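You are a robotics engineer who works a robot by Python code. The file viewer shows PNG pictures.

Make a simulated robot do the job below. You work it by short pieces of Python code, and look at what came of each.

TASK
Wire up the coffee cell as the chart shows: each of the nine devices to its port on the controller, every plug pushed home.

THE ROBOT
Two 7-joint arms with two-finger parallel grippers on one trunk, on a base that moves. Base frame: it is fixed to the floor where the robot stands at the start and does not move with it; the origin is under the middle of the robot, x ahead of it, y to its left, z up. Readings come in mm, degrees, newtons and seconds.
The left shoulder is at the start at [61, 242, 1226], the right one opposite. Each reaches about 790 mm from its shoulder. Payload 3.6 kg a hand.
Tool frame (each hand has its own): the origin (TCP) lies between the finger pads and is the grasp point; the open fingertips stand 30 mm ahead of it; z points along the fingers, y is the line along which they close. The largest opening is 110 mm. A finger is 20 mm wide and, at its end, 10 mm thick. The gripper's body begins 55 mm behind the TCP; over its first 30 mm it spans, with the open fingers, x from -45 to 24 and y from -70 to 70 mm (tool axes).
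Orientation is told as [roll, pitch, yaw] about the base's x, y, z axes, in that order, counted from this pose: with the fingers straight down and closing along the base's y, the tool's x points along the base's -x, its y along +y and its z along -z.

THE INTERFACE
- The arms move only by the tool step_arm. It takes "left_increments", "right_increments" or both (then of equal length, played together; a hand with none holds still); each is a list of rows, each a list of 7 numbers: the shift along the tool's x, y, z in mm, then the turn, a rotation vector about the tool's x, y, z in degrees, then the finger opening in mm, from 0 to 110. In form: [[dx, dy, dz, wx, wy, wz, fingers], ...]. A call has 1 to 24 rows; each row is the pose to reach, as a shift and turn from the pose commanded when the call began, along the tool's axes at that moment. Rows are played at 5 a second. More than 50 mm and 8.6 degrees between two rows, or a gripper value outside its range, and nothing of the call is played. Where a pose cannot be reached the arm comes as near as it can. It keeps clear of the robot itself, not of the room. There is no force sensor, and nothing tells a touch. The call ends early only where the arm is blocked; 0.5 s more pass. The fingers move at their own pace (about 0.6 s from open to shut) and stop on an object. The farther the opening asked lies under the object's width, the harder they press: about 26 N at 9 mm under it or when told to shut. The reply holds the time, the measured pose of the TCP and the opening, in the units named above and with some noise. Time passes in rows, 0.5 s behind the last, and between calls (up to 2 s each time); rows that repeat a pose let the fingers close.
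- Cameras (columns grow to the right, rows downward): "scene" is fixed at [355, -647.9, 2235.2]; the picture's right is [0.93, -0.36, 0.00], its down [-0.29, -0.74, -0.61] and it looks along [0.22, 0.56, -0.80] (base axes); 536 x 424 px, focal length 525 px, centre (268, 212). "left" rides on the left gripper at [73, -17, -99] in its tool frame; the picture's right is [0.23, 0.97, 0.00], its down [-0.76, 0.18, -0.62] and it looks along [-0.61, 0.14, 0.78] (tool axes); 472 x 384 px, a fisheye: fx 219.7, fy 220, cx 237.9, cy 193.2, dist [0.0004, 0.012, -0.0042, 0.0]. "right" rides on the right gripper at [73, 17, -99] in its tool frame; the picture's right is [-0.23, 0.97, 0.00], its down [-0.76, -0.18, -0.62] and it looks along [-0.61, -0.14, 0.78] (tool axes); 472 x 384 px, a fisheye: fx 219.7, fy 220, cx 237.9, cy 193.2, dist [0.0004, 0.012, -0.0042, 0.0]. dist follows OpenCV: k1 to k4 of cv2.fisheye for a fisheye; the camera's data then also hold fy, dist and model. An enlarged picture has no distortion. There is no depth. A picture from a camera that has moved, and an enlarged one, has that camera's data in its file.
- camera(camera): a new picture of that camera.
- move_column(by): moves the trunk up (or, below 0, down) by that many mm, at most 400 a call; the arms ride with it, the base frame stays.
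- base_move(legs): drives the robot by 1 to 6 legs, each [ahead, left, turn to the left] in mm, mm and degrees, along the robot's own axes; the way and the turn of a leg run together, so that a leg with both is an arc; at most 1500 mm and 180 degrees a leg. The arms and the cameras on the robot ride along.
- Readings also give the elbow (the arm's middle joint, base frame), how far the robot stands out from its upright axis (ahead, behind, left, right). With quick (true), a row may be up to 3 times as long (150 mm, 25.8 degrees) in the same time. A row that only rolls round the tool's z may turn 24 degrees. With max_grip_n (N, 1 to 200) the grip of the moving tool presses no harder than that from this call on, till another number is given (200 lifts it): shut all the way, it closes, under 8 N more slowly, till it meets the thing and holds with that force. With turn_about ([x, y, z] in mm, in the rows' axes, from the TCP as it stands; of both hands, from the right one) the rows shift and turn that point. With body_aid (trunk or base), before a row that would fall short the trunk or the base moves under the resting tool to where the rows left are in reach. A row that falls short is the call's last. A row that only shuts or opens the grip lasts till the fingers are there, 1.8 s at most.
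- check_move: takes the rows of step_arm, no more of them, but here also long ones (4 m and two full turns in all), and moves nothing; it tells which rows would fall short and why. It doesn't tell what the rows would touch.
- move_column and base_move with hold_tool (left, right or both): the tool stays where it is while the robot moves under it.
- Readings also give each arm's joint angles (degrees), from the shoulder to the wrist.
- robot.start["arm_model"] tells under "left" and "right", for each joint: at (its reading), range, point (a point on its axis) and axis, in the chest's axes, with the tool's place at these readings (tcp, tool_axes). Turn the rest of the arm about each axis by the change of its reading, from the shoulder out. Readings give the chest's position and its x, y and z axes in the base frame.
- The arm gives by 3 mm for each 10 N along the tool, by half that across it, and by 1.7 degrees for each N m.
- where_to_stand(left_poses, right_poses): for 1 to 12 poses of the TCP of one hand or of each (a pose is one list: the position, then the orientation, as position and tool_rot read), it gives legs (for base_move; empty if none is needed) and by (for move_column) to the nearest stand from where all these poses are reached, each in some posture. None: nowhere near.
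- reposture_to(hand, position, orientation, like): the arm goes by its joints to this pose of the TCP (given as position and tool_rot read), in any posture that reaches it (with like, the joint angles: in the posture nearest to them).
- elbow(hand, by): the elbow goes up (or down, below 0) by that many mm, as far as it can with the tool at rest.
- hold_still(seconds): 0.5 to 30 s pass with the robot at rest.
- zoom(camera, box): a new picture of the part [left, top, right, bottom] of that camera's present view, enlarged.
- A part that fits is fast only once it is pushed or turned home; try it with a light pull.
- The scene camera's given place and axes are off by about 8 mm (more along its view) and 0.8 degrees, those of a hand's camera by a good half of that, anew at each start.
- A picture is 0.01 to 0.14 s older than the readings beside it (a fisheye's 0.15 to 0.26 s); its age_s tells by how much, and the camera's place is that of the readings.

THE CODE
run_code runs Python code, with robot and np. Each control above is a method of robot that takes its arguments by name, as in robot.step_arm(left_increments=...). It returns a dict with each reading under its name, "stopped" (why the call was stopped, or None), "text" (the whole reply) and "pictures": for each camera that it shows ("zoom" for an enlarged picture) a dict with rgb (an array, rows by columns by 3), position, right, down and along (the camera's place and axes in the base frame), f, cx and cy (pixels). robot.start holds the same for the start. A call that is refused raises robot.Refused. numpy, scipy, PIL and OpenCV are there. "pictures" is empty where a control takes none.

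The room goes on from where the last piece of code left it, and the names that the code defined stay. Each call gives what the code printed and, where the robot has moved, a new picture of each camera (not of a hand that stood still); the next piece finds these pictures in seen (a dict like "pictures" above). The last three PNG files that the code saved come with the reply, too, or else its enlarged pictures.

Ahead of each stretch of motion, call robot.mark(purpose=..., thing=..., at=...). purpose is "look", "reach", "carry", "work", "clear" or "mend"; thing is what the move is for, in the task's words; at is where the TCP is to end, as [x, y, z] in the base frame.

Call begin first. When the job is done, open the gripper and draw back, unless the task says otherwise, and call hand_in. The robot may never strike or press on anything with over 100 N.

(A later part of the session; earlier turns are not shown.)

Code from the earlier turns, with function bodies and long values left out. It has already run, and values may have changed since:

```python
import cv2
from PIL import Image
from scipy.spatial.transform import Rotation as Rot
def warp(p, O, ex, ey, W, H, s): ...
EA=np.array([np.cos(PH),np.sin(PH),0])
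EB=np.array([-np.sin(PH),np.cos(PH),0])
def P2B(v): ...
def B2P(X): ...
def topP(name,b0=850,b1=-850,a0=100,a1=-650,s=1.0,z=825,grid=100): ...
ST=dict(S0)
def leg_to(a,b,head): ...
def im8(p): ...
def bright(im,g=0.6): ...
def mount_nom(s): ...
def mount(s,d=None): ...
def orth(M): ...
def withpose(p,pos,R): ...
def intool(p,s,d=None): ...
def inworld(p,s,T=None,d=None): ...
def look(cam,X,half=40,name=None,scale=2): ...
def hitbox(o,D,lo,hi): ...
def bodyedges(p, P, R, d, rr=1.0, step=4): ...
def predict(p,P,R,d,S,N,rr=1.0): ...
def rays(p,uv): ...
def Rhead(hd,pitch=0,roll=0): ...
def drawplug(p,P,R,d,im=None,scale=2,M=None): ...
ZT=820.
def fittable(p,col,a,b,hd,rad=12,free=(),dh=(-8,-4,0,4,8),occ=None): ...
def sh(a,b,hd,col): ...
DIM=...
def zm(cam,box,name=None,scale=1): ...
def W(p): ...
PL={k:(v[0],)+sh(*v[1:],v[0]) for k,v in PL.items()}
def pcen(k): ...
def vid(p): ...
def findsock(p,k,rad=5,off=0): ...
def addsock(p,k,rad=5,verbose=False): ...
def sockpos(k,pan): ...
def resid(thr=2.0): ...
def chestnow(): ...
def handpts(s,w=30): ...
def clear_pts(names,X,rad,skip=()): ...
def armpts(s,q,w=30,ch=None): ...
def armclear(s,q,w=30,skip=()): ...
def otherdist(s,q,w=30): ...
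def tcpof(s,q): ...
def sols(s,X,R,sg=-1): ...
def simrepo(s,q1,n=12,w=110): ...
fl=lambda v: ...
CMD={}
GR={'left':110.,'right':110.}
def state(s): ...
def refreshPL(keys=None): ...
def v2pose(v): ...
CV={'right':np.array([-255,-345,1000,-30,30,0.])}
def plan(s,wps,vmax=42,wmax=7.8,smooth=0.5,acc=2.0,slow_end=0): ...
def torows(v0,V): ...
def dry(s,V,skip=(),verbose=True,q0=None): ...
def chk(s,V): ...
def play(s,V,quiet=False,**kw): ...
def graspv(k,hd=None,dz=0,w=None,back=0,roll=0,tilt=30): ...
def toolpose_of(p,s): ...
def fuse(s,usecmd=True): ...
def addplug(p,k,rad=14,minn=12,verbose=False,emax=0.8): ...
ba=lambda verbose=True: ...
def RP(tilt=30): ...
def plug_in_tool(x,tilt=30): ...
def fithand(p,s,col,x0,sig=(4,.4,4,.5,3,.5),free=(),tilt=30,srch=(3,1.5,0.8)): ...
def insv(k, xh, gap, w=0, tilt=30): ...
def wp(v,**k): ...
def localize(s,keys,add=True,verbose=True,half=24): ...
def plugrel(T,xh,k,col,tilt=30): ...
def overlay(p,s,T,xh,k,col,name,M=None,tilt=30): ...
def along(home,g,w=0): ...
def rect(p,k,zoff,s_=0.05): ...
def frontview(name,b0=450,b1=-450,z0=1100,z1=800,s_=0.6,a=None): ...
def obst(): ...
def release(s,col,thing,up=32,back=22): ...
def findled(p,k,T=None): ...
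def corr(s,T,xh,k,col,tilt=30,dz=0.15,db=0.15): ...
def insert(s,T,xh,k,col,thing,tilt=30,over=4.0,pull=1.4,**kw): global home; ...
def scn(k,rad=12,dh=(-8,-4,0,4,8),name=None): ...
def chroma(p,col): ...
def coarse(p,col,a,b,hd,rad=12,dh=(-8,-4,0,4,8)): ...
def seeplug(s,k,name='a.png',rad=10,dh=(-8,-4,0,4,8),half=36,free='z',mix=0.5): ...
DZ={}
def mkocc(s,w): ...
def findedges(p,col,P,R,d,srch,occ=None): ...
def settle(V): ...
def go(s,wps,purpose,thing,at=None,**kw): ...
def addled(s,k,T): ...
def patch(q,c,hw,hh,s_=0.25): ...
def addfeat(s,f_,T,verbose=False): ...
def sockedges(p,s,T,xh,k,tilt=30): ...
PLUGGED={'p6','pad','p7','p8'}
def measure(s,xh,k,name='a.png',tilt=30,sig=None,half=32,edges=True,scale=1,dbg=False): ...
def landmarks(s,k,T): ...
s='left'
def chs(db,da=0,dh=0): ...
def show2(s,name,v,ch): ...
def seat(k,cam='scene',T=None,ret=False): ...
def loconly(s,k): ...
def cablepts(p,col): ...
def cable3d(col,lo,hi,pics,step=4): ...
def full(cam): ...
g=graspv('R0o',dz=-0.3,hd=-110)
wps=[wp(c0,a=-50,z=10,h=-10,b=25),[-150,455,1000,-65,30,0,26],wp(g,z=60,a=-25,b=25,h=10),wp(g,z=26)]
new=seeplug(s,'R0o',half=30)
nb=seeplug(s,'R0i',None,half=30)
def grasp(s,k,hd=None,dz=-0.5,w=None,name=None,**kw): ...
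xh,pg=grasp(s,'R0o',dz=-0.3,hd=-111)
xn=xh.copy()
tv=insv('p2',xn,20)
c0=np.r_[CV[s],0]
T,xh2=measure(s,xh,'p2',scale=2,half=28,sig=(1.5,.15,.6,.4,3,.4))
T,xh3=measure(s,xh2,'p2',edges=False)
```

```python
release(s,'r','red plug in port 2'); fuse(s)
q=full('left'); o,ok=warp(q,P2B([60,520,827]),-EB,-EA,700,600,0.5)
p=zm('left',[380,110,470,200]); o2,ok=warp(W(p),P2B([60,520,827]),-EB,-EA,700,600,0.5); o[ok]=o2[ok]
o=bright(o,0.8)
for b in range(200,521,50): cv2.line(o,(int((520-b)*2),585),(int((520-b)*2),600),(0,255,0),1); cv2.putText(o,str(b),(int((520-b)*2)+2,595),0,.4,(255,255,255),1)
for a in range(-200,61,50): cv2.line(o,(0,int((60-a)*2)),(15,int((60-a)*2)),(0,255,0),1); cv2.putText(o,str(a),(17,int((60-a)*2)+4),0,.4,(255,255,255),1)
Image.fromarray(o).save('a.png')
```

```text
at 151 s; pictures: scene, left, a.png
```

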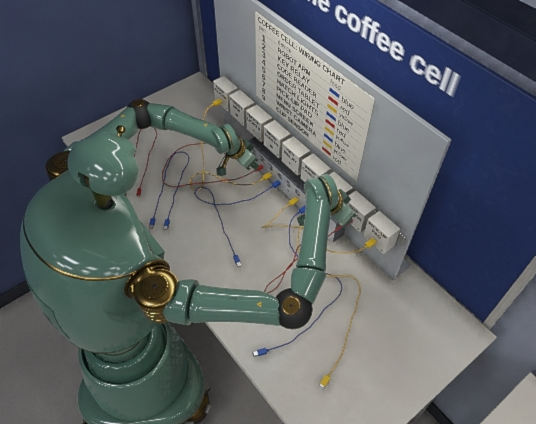

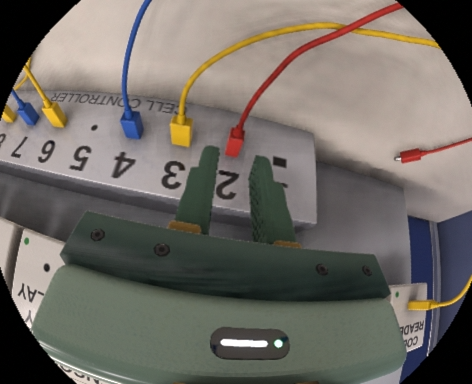

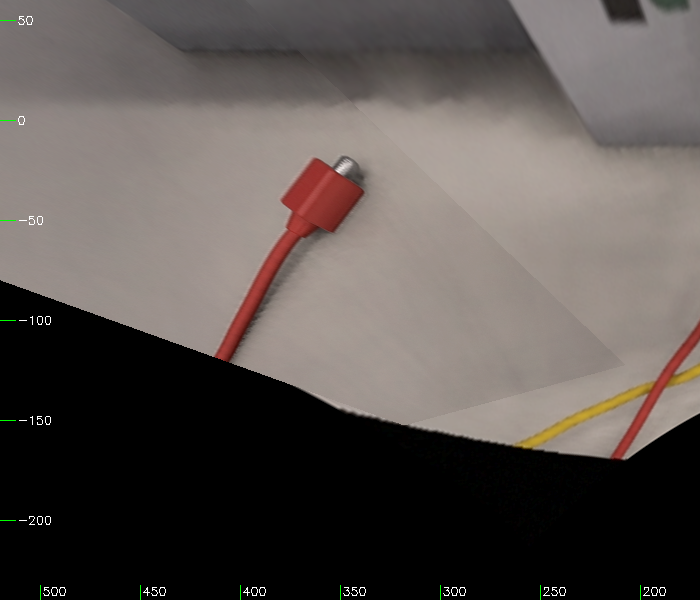

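```python
PL['R0i']=('r',-28,350,-38); PL['R0i']=seeplug(s,'R0i','b.png',rad=15,dh=(-12,-8,-4,0,4,8,12),half=22,mix=0)
n_=scn('B1b'); n2_=scn('B1a')
PL['B1b']=n_; PL['B1a']=n2_
g=graspv('B1b',dz=-0.4); print(g); show2(s,'B1b',g,chestnow())
c0=np.r_[CV[s],GR[s]]
wps=[wp(c0,a=-90,z=25,h=-20,b=10),[-290,190,950,-85,30,0,28],wp(g,z=55,h=6),wp(g,z=30)]
V=settle(plan(s,wps+[g],smooth=0.8,wmax=8.3,vmax=45)); dry(s,V); print(chk(s,V)['text'])
```

```text
R0i [-26.62 350.45 -37.96 820.6 ] (97, 0.22876795859931023) 119 -> [-26.99 349.87]
scene B1b [-393.77  156.78 -133.9 ] (21, 0.1914736150125005) 32 was [-393.4  156.8 -133.8]
scene B1a [-428.11  190.08 -133.88] (22, 0.14036771479401408) 34 was [-428.   190.2 -133.8]
[-374.38  176.93  852.87 -133.9    30.      0.     28.65]
B1b 295  [  33   33  -30  133  144 -151    1] m11 q3 -30..-30 [ 122   45 -135  133  126  -49  -58] m11 q3 -145..-35
rows 20 ikerr 0.2 margin 7 qend [ 73  55 -79 133 122 -91 -34] other 316 {'ctrl': (36.8, 'tip', 0), 'devs': (50.2, 'box', 0), 'table': (0.9, 'tip', 19)}
every row is in reach
at 151 s; pictures: scene, b.png
```

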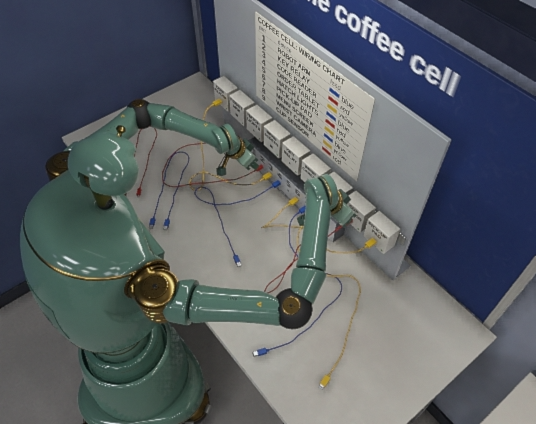

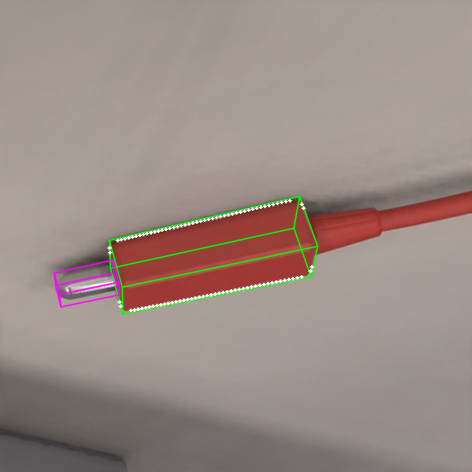

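```python
go(s,wps,'reach','blue lead, plug for port 1',at=g,smooth=0.8)
new=seeplug(s,'B1b',half=32); nb=seeplug(s,'B1a',None,half=32)
```

```text
rows 20 ikerr 0.1 margin 7 qend [ 78  55 -77 135 128 -93 -31] other 316 {'ctrl': (36.1, 'tip', 0), 'devs': (49.6, 'box', 0), 'table': (30.9, 'tip', 19)}
left t=155.2 P=[-376.93  176.58  883.1 ] w=27.9 q=[ 78  56 -78 135 127 -92 -31] chest z 1118.6 err(panel)=[-2.54 -0.35  0.23] rot=[ 0.01 -0.2  -0.  ]
B1b [-394.46  157.06 -134.07  820.9 ] (127, 2.0515699551395303) 165 -> [-394.42  157.11]
B1a [-428.89  189.98 -133.77  820.81] (131, 0.28286753520755753) 158 -> [-428.79  190.05]
at 155 s; pictures: scene, left, a.png
```

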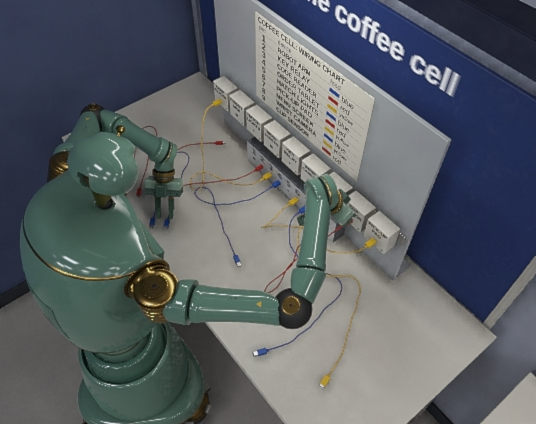

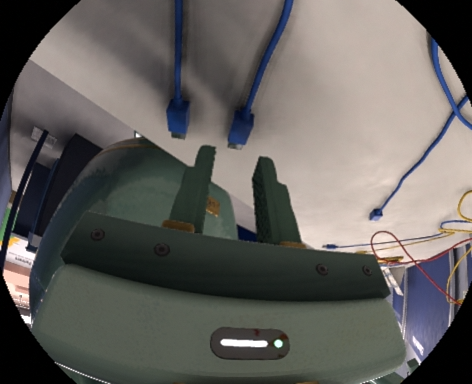

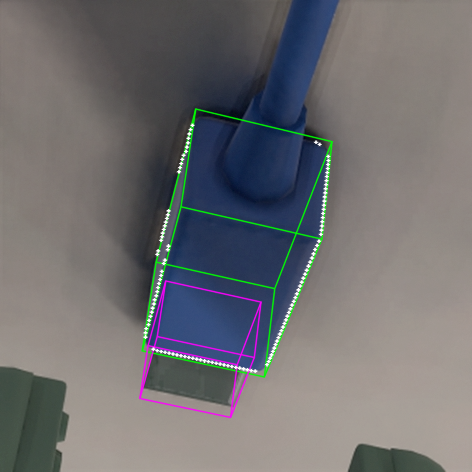

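```python
PL['B1b']=new; PL['B1a']=nb
xh,pg=grasp(s,'B1b',dz=-0.4)
xn=xh.copy(); xn[3:6]=0
tv=insv('p1',xn,23); c0=np.r_[CV[s],0]
go(s,[wp(c0,z=60,a=10,b=3,h=10),[-280,185,945,-65,30,0,0],wp(tv,a=-90,z=32,h=-6),wp(tv,a=-30,z=6),tv],'carry','blue lead, plug for port 1')
T,xh2=measure(s,xh,'p1',scale=2,half=30,sig=(1.5,.15,.5,.4,3,.4))
```

```text
left t=156.7 P=[-372.39  178.44  851.3 ] w=13.9 q=[ 73  55 -79 132 122 -91 -35] chest z 1118.6 err(panel)=[ 0.66  0.83 -1.13] rot=[-0.14  0.17 -0.28]
off [-1.92 -0.42  0.39] x0 [ 27.96   0.   -25.51] fit [ 31.22  -0.07 -25.19   0.25  -0.71  -0.43] (71, 0.203)
rows 21 ikerr 0.3 margin 5 qend [ 91  34 -84  97  81 -93  93] other 365 {'table': (10.7, 'tip', 0), 'devs': (46.9, 'box', 20), 'ctrl': (31.0, 'tip', 20)}
left t=161.2 P=[-63.01 185.72 893.8 ] w=13.9 q=[ 90  34 -83  97  80 -92  93] chest z 1119.8 err(panel)=[ 0.36  0.64 -2.11] rot=[-0.25 -0.08 -0.09]
loc 3 marks 12 edges rms 0.75 true-cmd [-1.14  0.5   0.71] sd [0.34 0.32 0.24]
 hand [ 31.46  -0.12 -25.49   0.05  -0.33  -0.66] (89, 0.161) 
 shoulder [-23.83   0.41   0.5 ] tip [-10.33   0.25   0.62] ang [-0.02 -0.49 -0.68]
at 161 s; pictures: scene, left, a.png
```

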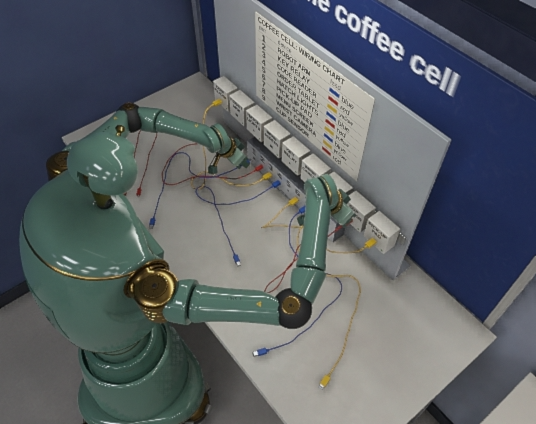

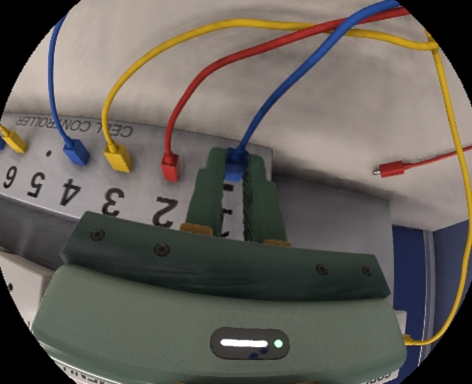

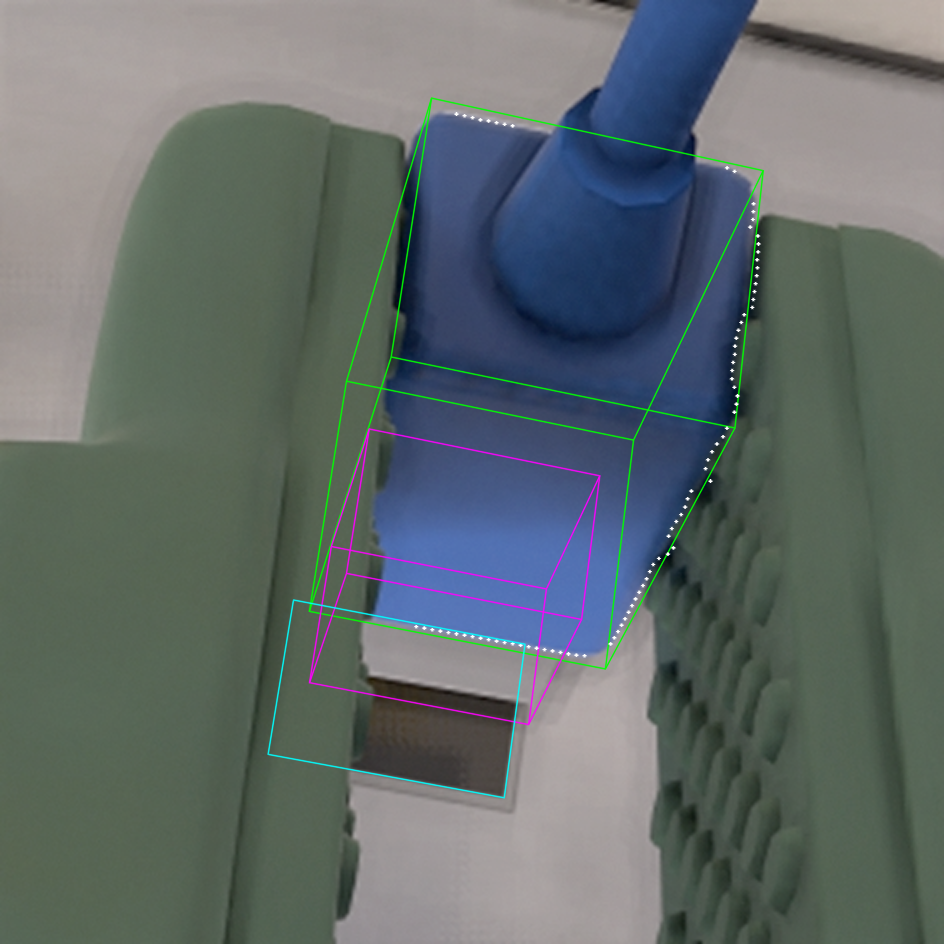

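```python
xh2[5]*=0.5; xh2[4]*=0.3
insert(s,T,xh2,'p1','b','blue plug into port 1, then a light pull',db=0.1,dz=0.35,over=4.5,pull=1.5)
T,xh3=measure(s,xh2,'p1',edges=False)
PLUGGED.add('p1')
_=topP('b.png',b0=700,b1=-400,a0=100,a1=-480,s=0.9,grid=100)
```

```text
left t=164.5 P=[-38.13 185.06 896.2 ] w=13.9 q=[ 90  31 -82  90  80 -91  89] chest z 1119.0 err(panel)=[2.8  0.42 0.3 ] rot=[-0.14  0.1  -0.03]
loc 3 marks 0 edges rms 0.61 true-cmd [ 2.83 -0.79 -0.05] sd [0.79 0.33 0.44]
 hand [ 31.35   0.02 -25.38   0.06  -0.54  -0.19] (84, 0.081) 
 shoulder [ 2.27 -0.95 -0.41] tip [15.77 -0.92 -0.36] ang [ 0.24 -0.24  0.13]
at 165 s; pictures: scene, left, a.png, b.png
```

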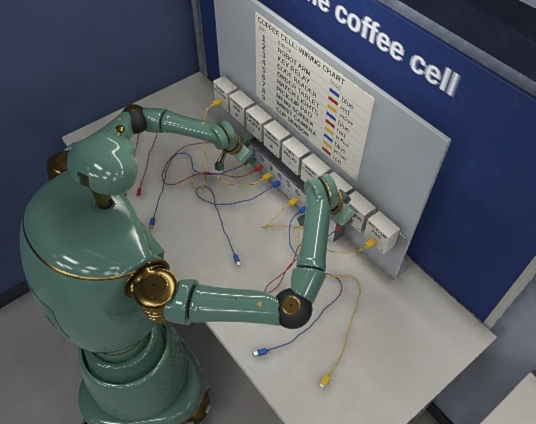

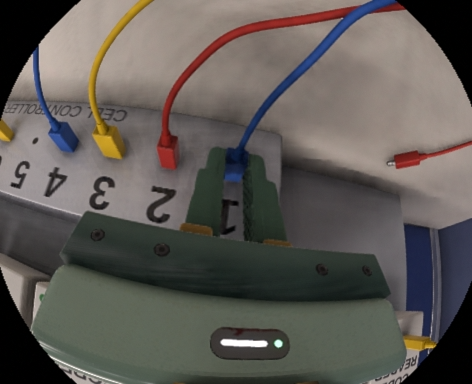

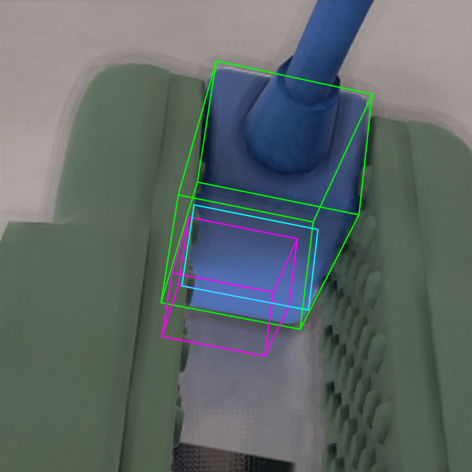

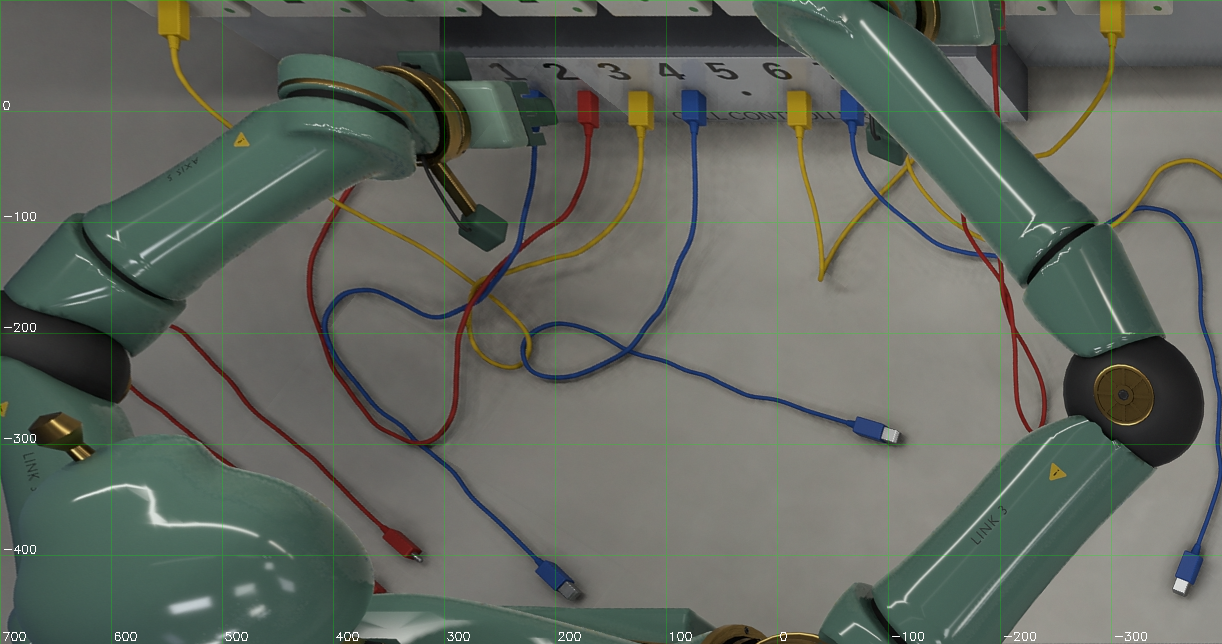

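```python
release(s,'b','blue plug in port 1'); fuse(s)
seat('p1',s,loconly(s,'p1')); seat('p2')
s='right'
PL['B2a']=('b',-290,-97,-106); n_=scn('B2a',rad=20,name='a.png'); PL['B2a']=(n_[0],n_[1],n_[2],n_[3]+360)
g=graspv('B2a',dz=-0.4); print(g); show2(s,'B2a',g,chestnow())
c0=np.r_[CV[s],GR[s]]
wps=[wp(c0,a=-70,z=10,h=25,b=20),[-220,-170,1030,110,30,0,28],[-270,-90,965,200,30,0,28],wp(g,z=50,h=-6),wp(g,z=30)]
V=settle(plan(s,wps+[g],smooth=0.8,wmax=8.3,vmax=45)); dry(s,V); print(chk(s,V)['text'])
```

```text
['p5', 'd1', 'd3', 'd4', 'd5']
p1    left   gap -0.26 [-1.08  0.05 -1.2   0.54 -0.21] 143 / 165 rms 0.39
p2    scene  gap  0.14 [-0.02 -0.01  3.04  1.18  1.5 ] 27 / 30 rms 0.59
scene B2a [-290.83  -97.12 -107.99] (22, 0.912187135237311) 34 was [-290  -97 -106]
[-282.19  -70.52  852.87  252.01   30.      0.     28.65]
B2a 414  [ 113   10 -120  104  138 -108 -129] m26 q3 -145..-95
rows 35 ikerr 36.5 margin 2 qend [ 102   14 -108  104  139 -127 -117] other 92 {'devs': (27.4, 'tip', 0), 'table': (0.9, 'tip', 34)}
right hand would fall short: row 14, 15, 16, 17, 18, 19, 20, 21, 22, 23, 24 (row 14: joint 5 at its end (1 is at the shoulder); short by 7.0 mm and 6.0 degrees; another posture of the arm reaches the last pose; with body_aid the robot looks for a place from which the rows are in reach)
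at 166 s; pictures: scene, left, a.png
```

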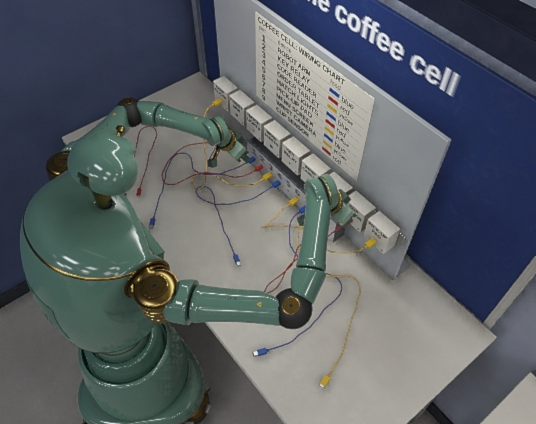

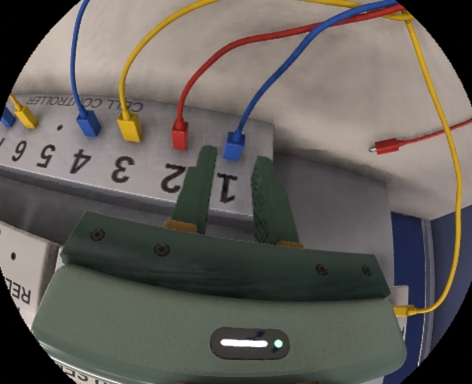

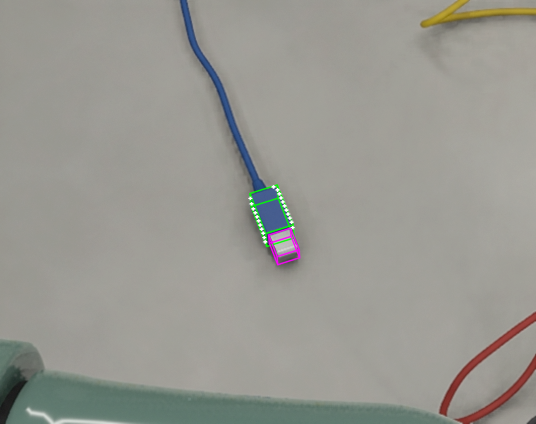

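```python
for tl,zz in ((15,980),(10,950),(20,940)):
    wps=[wp(c0,a=-70,z=5,h=22,b=25,t=-4),[-215,-130,zz+25,105,tl,0,28],[-255,-70,zz-20,195,tl+3,0,28],wp(g,z=48,h=-6),wp(g,z=30)]
    V=settle(plan(s,wps+[g],smooth=0.8,wmax=8.3,vmax=45)); dry(s,V); print(tl,zz,chk(s,V)['text'][:200])
```

```text
rows 35 ikerr 0.1 margin 1 qend [  86   17  -90  104  156 -163  -89] other 92 {'devs': (28.3, 'tip', 0), 'table': (0.9, 'tip', 34)}
15 980 right hand would fall short: row 17, 18, 19, 20, 21, 22, 23, 24 (row 17: joint 3, 7 at its end (1 is at the shoulder); short by 4.0 mm and 76.0 degrees; another posture of the arm reaches the last pos
rows 35 ikerr 0.3 margin 1 qend [  87   17  -91  104  155 -162  -90] other 92 {'devs': (28.4, 'tip', 0), 'table': (0.9, 'tip', 34)}
10 950 right hand would fall short: row 17, 18, 19, 20, 21, 22, 23, 24 (row 17: joint 3, 7 at its end (1 is at the shoulder); short by 4.0 mm and 83.0 degrees; another posture of the arm reaches the last pos
rows 35 ikerr 0.1 margin 1 qend [  86   17  -90  104  156 -163  -89] other 92 {'devs': (28.2, 'tip', 0), 'table': (0.9, 'tip', 34)}
20 940 right hand would fall short: row 17, 18, 19, 20, 21, 22, 23, 24 (row 17: joint 3, 7 at its end (1 is at the shoulder); short by 4.0 mm and 85.0 degrees; another posture of the arm reaches the last pos
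at 166 s; pictures: scene
```

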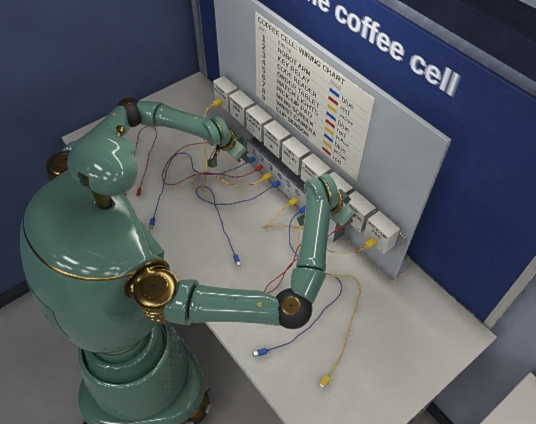

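```python
def torows(v0,V):
    X0,R0=v2pose(v0); rows=[]; prev=np.zeros(3)
    for v in V:
        X,R=v2pose(v); rv=np.degrees(Rot.from_matrix(R0.T@R).as_rotvec()); n=np.linalg.norm(rv)
        if n>1e-6:
            alt=rv*(1-360/n)
            if np.linalg.norm(alt-prev)<np.linalg.norm(rv-prev): rv=alt
        prev=rv; rows.append([round(float(a),3) for a in np.r_[(X-X0)@R0,rv,np.clip(v[6],0,110)]])
    return rows
for tl,zz in ((15,980),(10,950),(20,940)):
    wps=[wp(c0,a=-70,z=5,h=22,b=25,t=-4),[-215,-130,zz+25,105,tl,0,28],[-255,-70,zz-20,195,tl+3,0,28],wp(g,z=48,h=-6),wp(g,z=30)]
    V=settle(plan(s,wps+[g],smooth=0.8,wmax=8.3,vmax=45)); print(tl,zz,chk(s,V)['text'][:260])
xn=np.array([28.5,0,-25.5,0,0,0])
for db,dh in ((0,-20),(-150,0),(-90,-10),(-120,-5)):
    ch=chs(db,0,dh); print('--',db,dh)
    show2('left','order',insv('order',xn,0),ch); gg=g.copy(); gg[3]-=360; show2('left','B2a',gg,ch); show2('left','R1b',graspv('R1b'),ch); show2('left','R0i',graspv('R0i',hd=-48),ch)
    show2('right','menu',insv('menu',xn,0),ch); show2('right','wrist',insv('wrist',xn,0),ch)
```

```text
15 980 every row is in reach
10 950 every row is in reach
20 940 every row is in reach
-- 0 -20
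order 567  [ 112   -3  -90   51  102 -105  107] m20 q3 -145..-20
B2a 347  [ 111   32 -120  121   94  -40   10] m23 q3 -145..-25
R1b 286  [ 119  130 -120  135  137 -114  -66] m9 q3 -125..-60
R0i 460  [  0  85   0  92 117 -60 -17] m47 q3 -145..0
menu 633 none
wrist 565  [112  -8 -90  52 103 -86  68] m15 q3 -145..-30
-- -150 0
order 558  [112  -7 -90  56 102 -97  94] m16 q3 -145..-35
B2a 365  [  49   24  -45  117  111 -121    2] m27 q3 -45..-30 [ 107   34 -115  117  115  -49  -23] m27 q3 -145..-50
R1b 408  [ 116   97 -120  106  145 -110  -88] m19 q3 -145..-25
R0i 576  [ 74  51 -50  45 118 -89 -37] m43 q3 -120..0
menu 643 none
wrist 532  [112   3 -90  67 102 -98  96] m26 q3 -145..-20
-- -90 -10
order 550  [ 112   -1  -90   59  102 -103  103] m22 q3 -145..-25
B2a 344  [ 76  41 -80 122 102 -78   1] m22 q3 -80..-25 [ 111   36 -120  122  104  -42   -8] m22 q3 -145..-85
R1b 353  [  88  111 -100  120  140  -97  -90] m24 q3 -130..-50
R0i 522  [  40   52    0   71  103 -105  -18] m59 q3 -145..0
menu 644 none
wrist 549  [112  -4 -90  60 102 -92  84] m19 q3 -145..-30
-- -120 -5
order 553  [ 112   -4  -90   58  102 -100   99] m19 q3 -145..-30
B2a 353  [ 60  34 -60 119 106 -99   0] m25 q3 -60..-25 [ 111   34 -120  119  110  -43  -17] m25 q3 -145..-65
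R1b 380  [  98  104 -105  113  143 -104  -89] m21 q3 -140..-40
R0i 548  [  54   51  -15   60  105 -101  -25] m58 q3 -135..0
menu 643 none
wrist 540  [112  -1 -90  64 102 -95  90] m22 q3 -145..-25
at 166 s; pictures: scene
```

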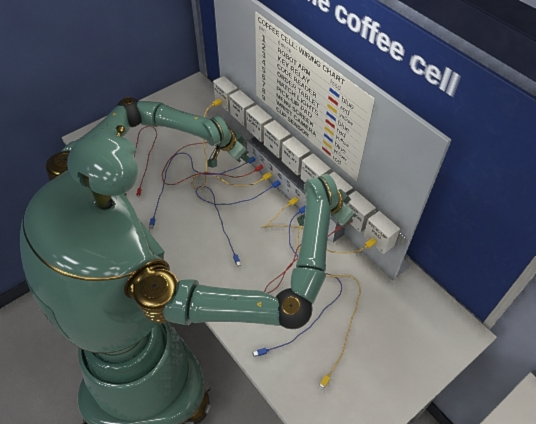

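```python
tl,zz=15,975
wps=[wp(c0,a=-70,z=5,h=22,b=25,t=-4),[-215,-130,zz+25,105,tl,0,28],[-255,-70,zz-20,195,tl+3,0,28],wp(g,z=48,h=-6),wp(g,z=30)]
go(s,wps,'reach','blue lead, plug for ORDER TABLET',at=g,smooth=0.8)
new=seeplug(s,'B2a',half=32)
```

```text
rows 34 ikerr 0.1 margin 1 qend [  92   17  -91  106  160 -161  -89] other 90 {'devs': (28.4, 'tip', 0), 'table': (30.9, 'tip', 33)}
right t=173.7 P=[-282.49  -70.54  882.7 ] w=27.6 q=[ 101   16 -101  106  147 -137 -109] chest z 1120.0 err(panel)=[-0.3  -0.02 -0.17] rot=[ 0.1   0.17 -0.11]
B2a [-290.96  -96.58  253.44  820.45] (150, 0.34135450767264963) 173 -> [-290.81  -96.26]
at 174 s; pictures: scene, right, a.png
```

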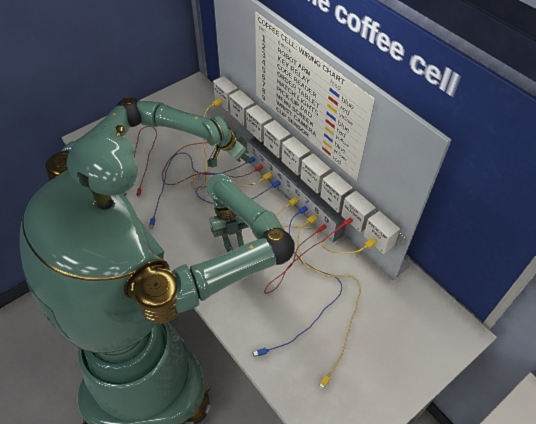

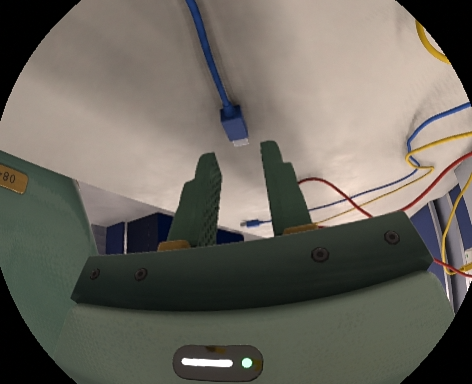

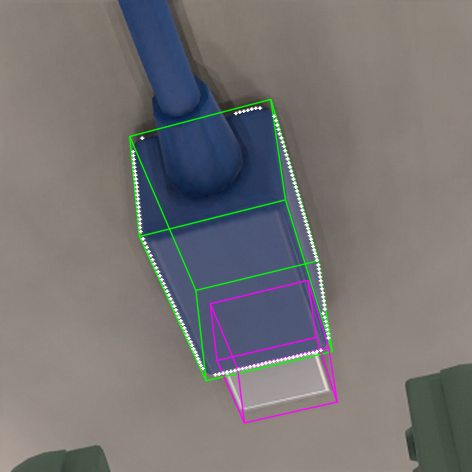

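```python
PL['B2a']=new
xh,pg=grasp(s,'B2a',dz=-0.4)
xn=xh.copy(); xn[3:6]=0
tv=insv('order',xn,23); c0=np.r_[CV[s],0]
wps=[wp(c0,z=55,a=5,b=12,h=-8),[-262,-35,965,195,17,0,0],[-240,-15,1005,100,15,0,0],[-190,-70,1030,25,26,0,0],wp(tv,a=-55,b=10,z=3,h=2),wp(tv,a=-22),tv]
go(s,wps,'carry','blue lead, plug for ORDER TABLET',smooth=0.8)
T,xh2=measure(s,xh,'order',scale=1,half=30,sig=(1.5,.15,.5,.4,3,.4))
_=topP('b.png',b0=600,b1=-400,a0=100,a1=-480,s=0.9,grid=100)
```

```text
right t=175.2 P=[-283.18  -69.39  852.3 ] w=13.9 q=[  97   16 -102  105  142 -137 -110] chest z 1120.0 err(panel)=[-0.44  0.11 -0.09] rot=[-0.    0.17  0.16]
off [-0.1   0.04  0.21] x0 [ 27.96   0.   -25.51] fit [ 27.53   0.33 -25.42   0.22   0.28   0.19] (90, 0.045)
rows 36 ikerr 0.1 margin 7 qend [ 146   31 -139   97  114  -55   72] other 79 {'table': (9.9, 'tip', 0), 'devs': (25.9, 'tip', 35)}
right t=183.3 P=[ -58.4  -183.67 1031.3 ] w=14.0 q=[ 138   38 -125   97  109  -68   77] chest z 1117.6 err(panel)=[ 0.4  -0.23  0.03] rot=[-0.11  0.07  0.11]
loc 9 marks 11 edges rms 0.62 true-cmd [ 0.59 -0.69  0.3 ] sd [0.21 0.09 0.12]
 hand [ 28.01   0.38 -25.8    0.81  -0.26   1.14] (100, 0.119) 
 shoulder [-21.98  -0.68  -0.12] tip [-8.48 -0.38 -0.09] ang [ 0.57 -0.15  1.29]
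at 184 s; pictures: scene, right, a.png, b.png
```

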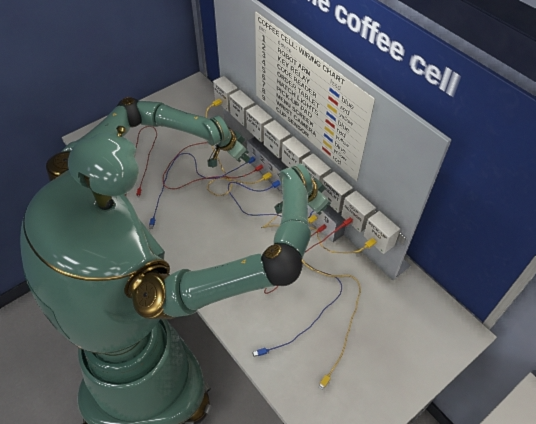

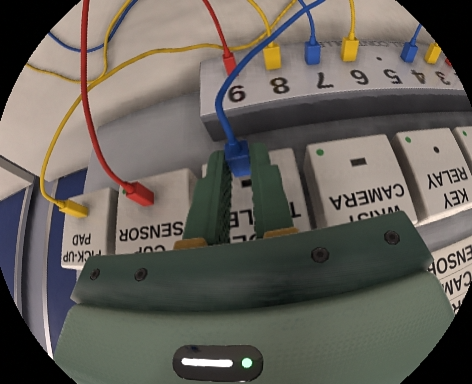

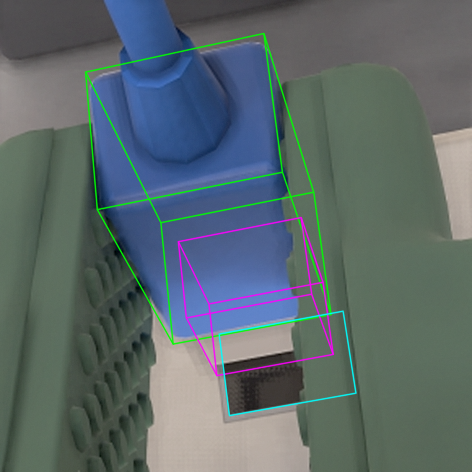

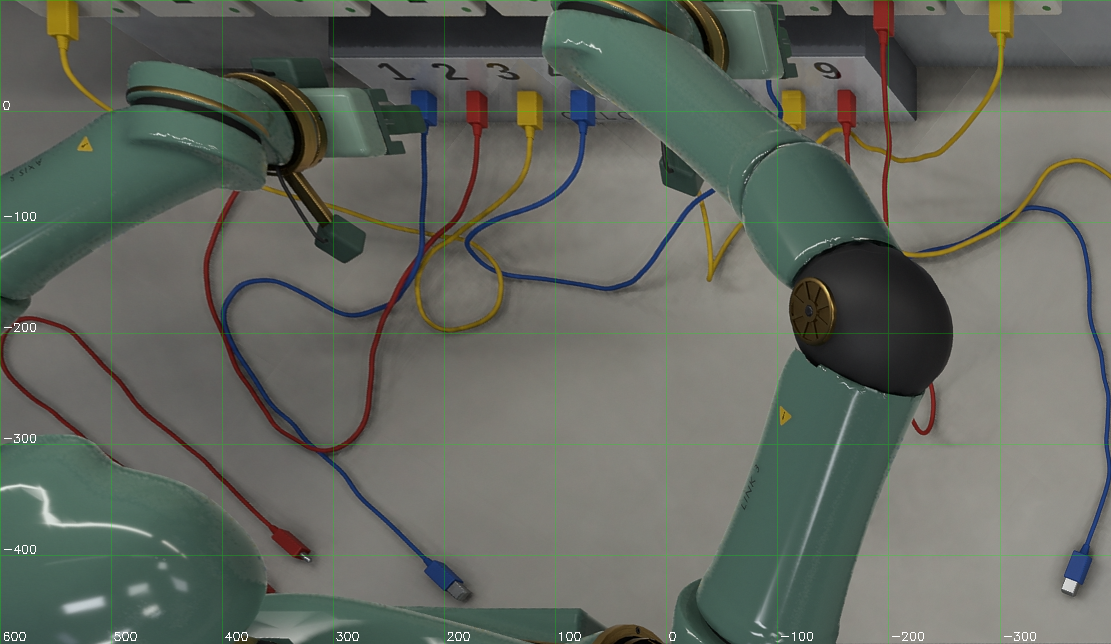

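```python
insert(s,T,xh2,'order','b','blue plug into ORDER TABLET, then a light pull',db=0.1,dz=0.35,over=4.5,pull=1.5)
T,xh3=measure(s,xh2,'order',edges=False)
PLUGGED.add('order')
```

```text
right t=186.9 P=[ -36.61 -182.14 1031.4 ] w=13.9 q=[ 136   35 -124   92  110  -69   75] chest z 1117.0 err(panel)=[ 1.64 -0.04 -0.41] rot=[-0.21 -0.32 -0.14]
loc 12 marks 0 edges rms 0.74 true-cmd [ 1.71 -0.33  0.12] sd [0.14 0.1  0.1 ]
 hand [ 28.13   0.21 -25.81   0.36  -0.41   0.62] (96, 0.119) 
 shoulder [-0.21  0.07  0.21] tip [13.29 -0.02  0.27] ang [-0.25 -0.27 -0.39]
at 187 s; pictures: scene, right, a.png
```

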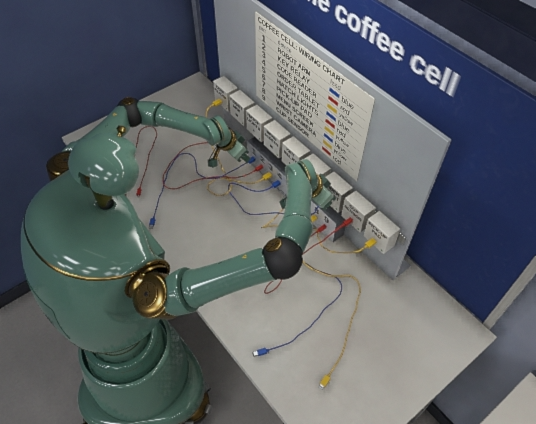

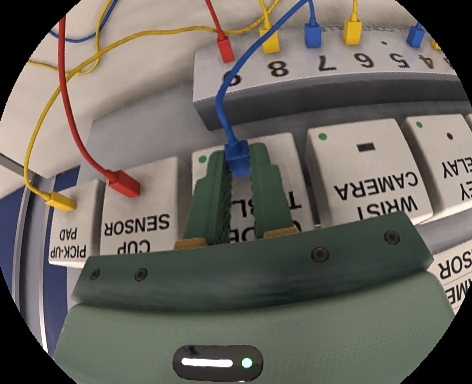

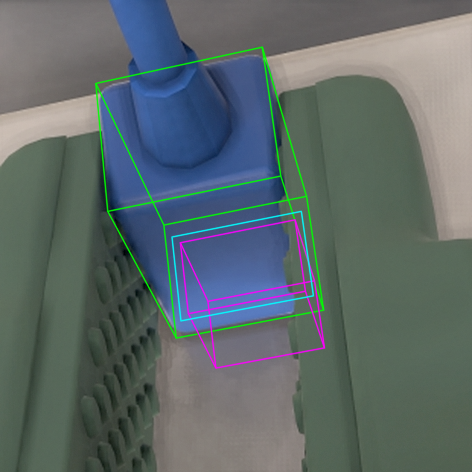

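```python
release(s,'b','blue plug in ORDER TABLET'); fuse(s)
PL['Y3b']=('y',-343,-543,195); PL['Y3b']=scn('Y3b',rad=20,dh=(-12,-8,-4,0,4,8,12),name='a.png')
PL['B3b']=('b',-422,-366,165); PL['B3b']=scn('B3b',rad=20,dh=(-12,-8,-4,0,4,8,12))
g=graspv('Y3b',dz=-0.6); print(g); show2(s,'Y3b',g,chestnow())
c0=np.r_[CV[s],GR[s]]
wps=[wp(c0,a=-80,z=10,h=22,b=-30,t=-3),[-260,-400,1000,110,22,0,30],wp(g,z=55,h=-8),wp(g,z=28)]
V=settle(plan(s,wps+[g],smooth=0.8,wmax=8.3,vmax=45)); dry(s,V); print(chk(s,V)['text'][:300])
```

```text
scene Y3b [-342.28 -543.57  195.91] (34, 0.3050546826839944) 48 was [-343 -543  195]
scene B3b [-422.88 -366.09  158.94] (27, 0.11232845819944476) 40 was [-422 -366  165]
[-315.39 -535.9   852.67  195.91   30.      0.     30.75]
Y3b 483  [  84   80  -85   85  132 -134 -141] m30 q3 -145..0
rows 28 ikerr 0.3 margin 1 qend [ 123   77 -134   85  132 -119 -150] other 274 {'devs': (34.4, 'tip', 0), 'table': (0.7, 'tip', 27)}
every row is in reach
at 189 s; pictures: scene, right, a.png
```

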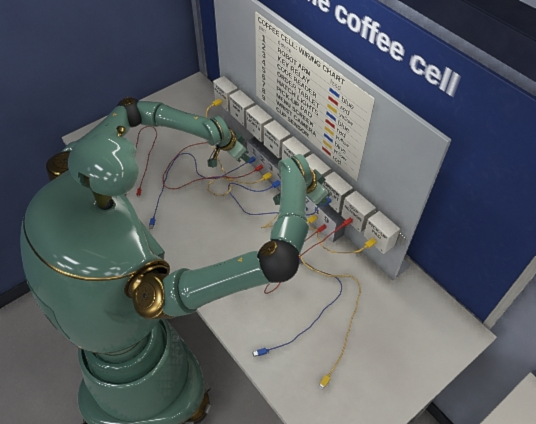

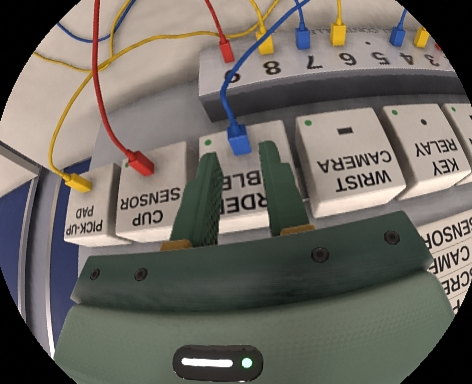

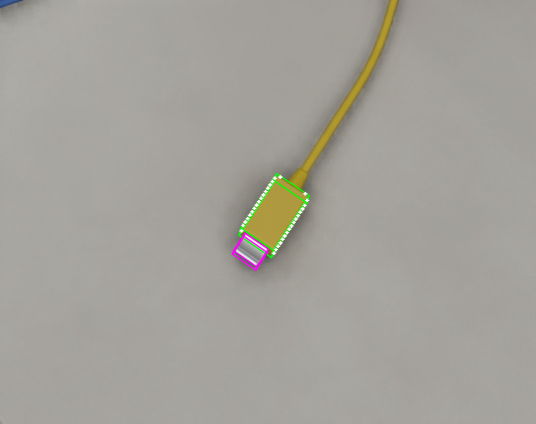

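```python
go(s,wps,'reach','yellow lead, plug for WRIST CAMERA',at=g,smooth=0.8)
new=seeplug(s,'Y3b',half=34)
look('scene',P2B([-150,-200,880]),85,'b.png');
```

```text
rows 27 ikerr 0.3 margin 1 qend [ 125   79 -130   86  136 -128 -144] other 274 {'devs': (34.6, 'tip', 0), 'table': (28.7, 'tip', 26)}
right t=194.8 P=[-315.96 -535.7   879.3 ] w=30.2 q=[ 109   80 -111   86  136 -134 -141] chest z 1119.3 err(panel)=[-0.57  0.2  -1.37] rot=[-0.07 -0.05 -0.16]
Y3b [-342.38 -543.31  195.69  821.29] (148, 0.3473363592600365) 175 -> [-342.58 -543.34]
at 195 s; pictures: scene, right, a.png, b.png
```

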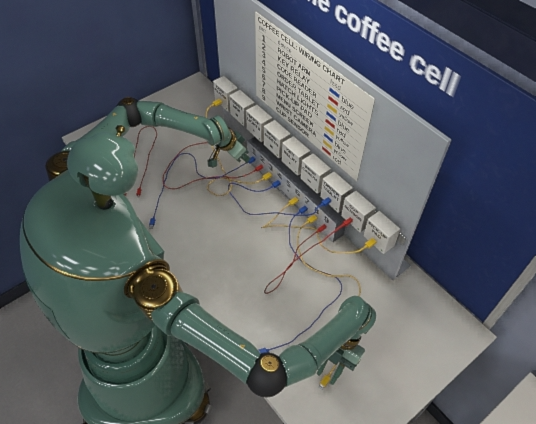

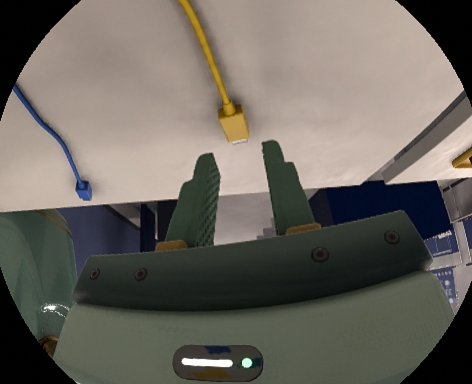

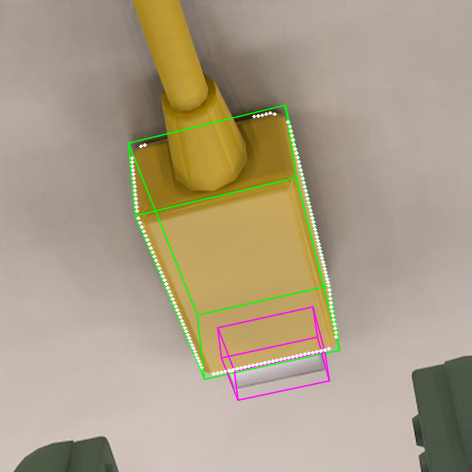

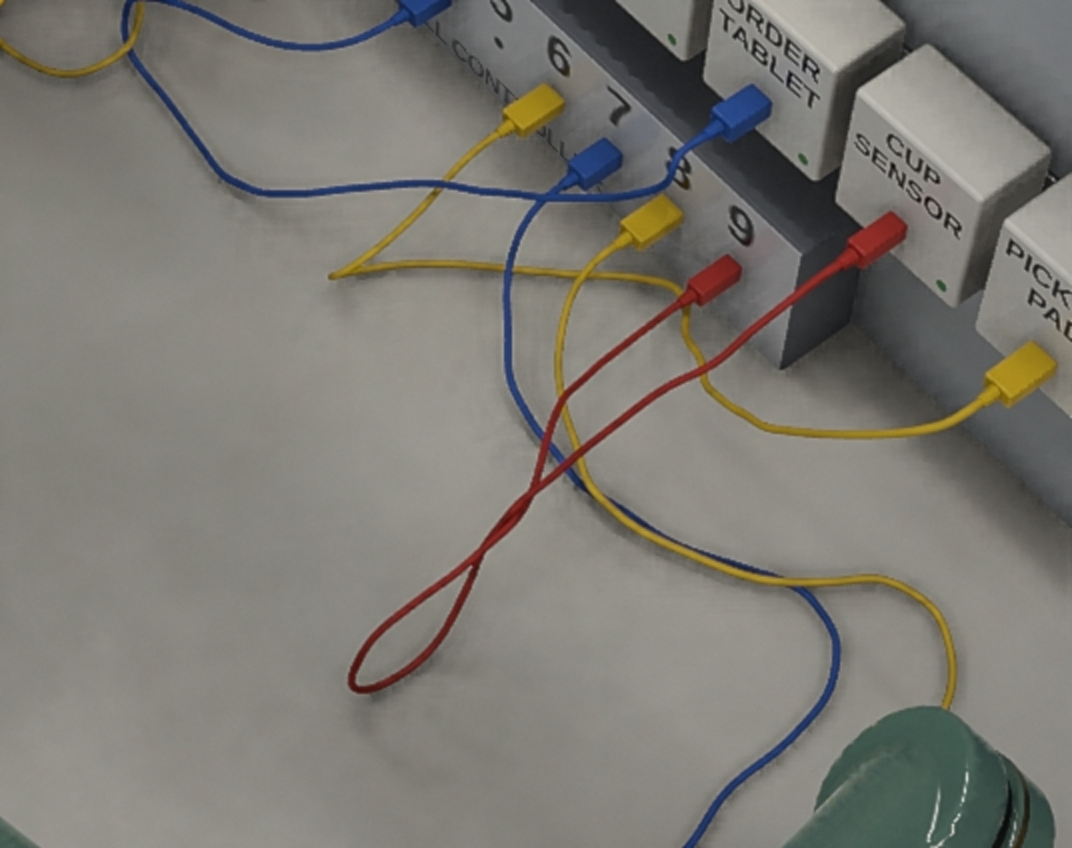

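```python
PL['Y3b']=new
xh,pg=grasp(s,'Y3b',dz=-0.6)
xn=xh.copy(); xn[3:6]=0
tv=insv('wrist',xn,21); c0=np.r_[CV[s],0]
wps=[wp(c0,z=55,a=0,b=10,h=-10),[-320,-380,975,115,24,0,0],[-270,-160,1030,35,28,0,0],wp(tv,a=-70,b=-5,z=5,h=3),wp(tv,a=-24),tv]
go(s,wps,'carry','yellow lead, plug for WRIST CAMERA',smooth=0.8)
T,xh2=measure(s,xh,'wrist',scale=1,half=32,sig=(1.5,.2,.7,.4,3,.4))
```

```text
right t=196.3 P=[-314.64 -535.16  852.6 ] w=15.8 q=[ 104   79 -110   84  132 -126 -145] chest z 1119.3 err(panel)=[ 0.68  0.47 -0.74] rot=[-0.11  0.17 -0.09]
off [-0.34 -0.14 -0.52] x0 [ 27.96   0.   -26.91] fit [ 27.13   0.22 -26.82   0.14   0.1   -0.  ] (96, 0.12)
rows 28 ikerr 0.3 margin 2 qend [ 128   27 -111   93  107  -79   90] other 176 {'table': (11.2, 'tip', 0), 'devs': (23.7, 'tip', 27)}
right t=202.8 P=[ -56.82  -91.45 1032.  ] w=15.9 q=[ 124   29 -105   93  105  -84   91] chest z 1119.6 err(panel)=[-0.2  -0.15 -0.66] rot=[ 0.28 -0.02  0.31]
loc 12 marks 28 edges rms 0.64 true-cmd [-1.78  0.77  0.06] sd [0.18 0.08 0.08]
 hand [ 27.19   0.48 -27.14  -0.02   0.21   0.94] (101, 0.044) 
 shoulder [-22.73   1.11  -0.28] tip [-13.24   1.29  -0.32] ang [0.01 0.24 1.08]
at 203 s; pictures: scene, right, a.png
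```

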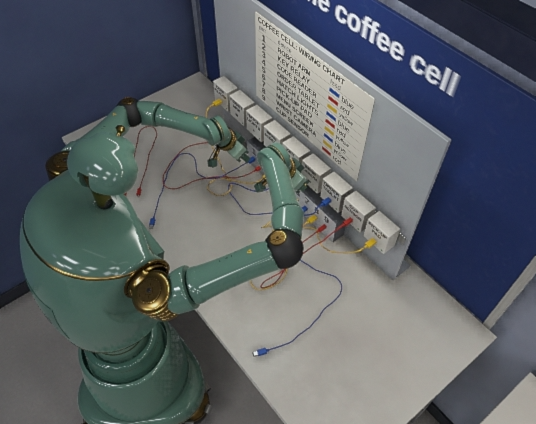

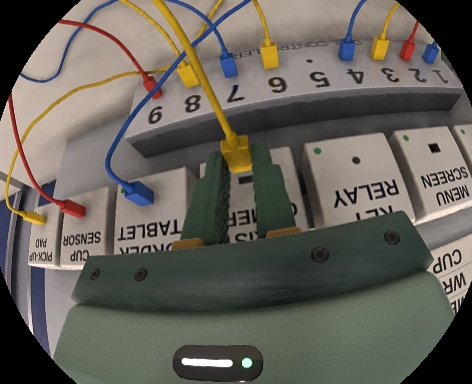

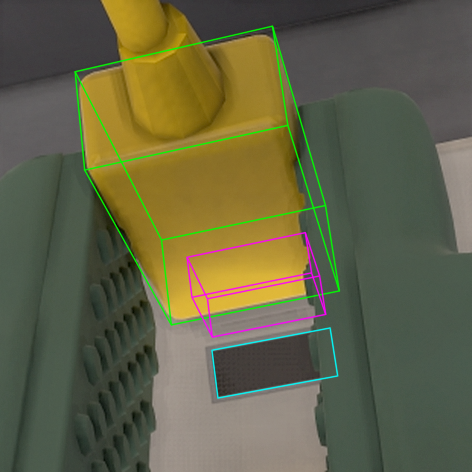

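```python
print(s, CV[s], GR[s])
insert(s,T,xh2,'wrist','y','yellow plug into WRIST CAMERA, then a light pull',db=0.05,dz=0.35,over=4.5,pull=1.5)
T,xh3=measure(s,xh2,'wrist',edges=False)
```

```text
right [ -56.62  -91.3  1032.66    0.14   30.      0.  ] 0.0
right t=205.7 P=[ -35.61  -90.78 1032.5 ] w=15.8 q=[ 122   26 -104   87  106  -84   88] chest z 1119.7 err(panel)=[-0.11  1.25 -0.68] rot=[-0.12  0.11  0.17]
loc 18 marks 0 edges rms 0.7 true-cmd [-0.61  0.86  0.3 ] sd [0.11 0.09 0.08]
 hand [ 28.01   0.12 -27.58  -0.1   -0.2    0.43] (108, 0.116) 
 shoulder [ 0.35 -0.42  0.01] tip [ 9.85 -0.45  0.03] ang [-0.31 -0.12 -0.19]
at 206 s; pictures: scene, right, a.png
```

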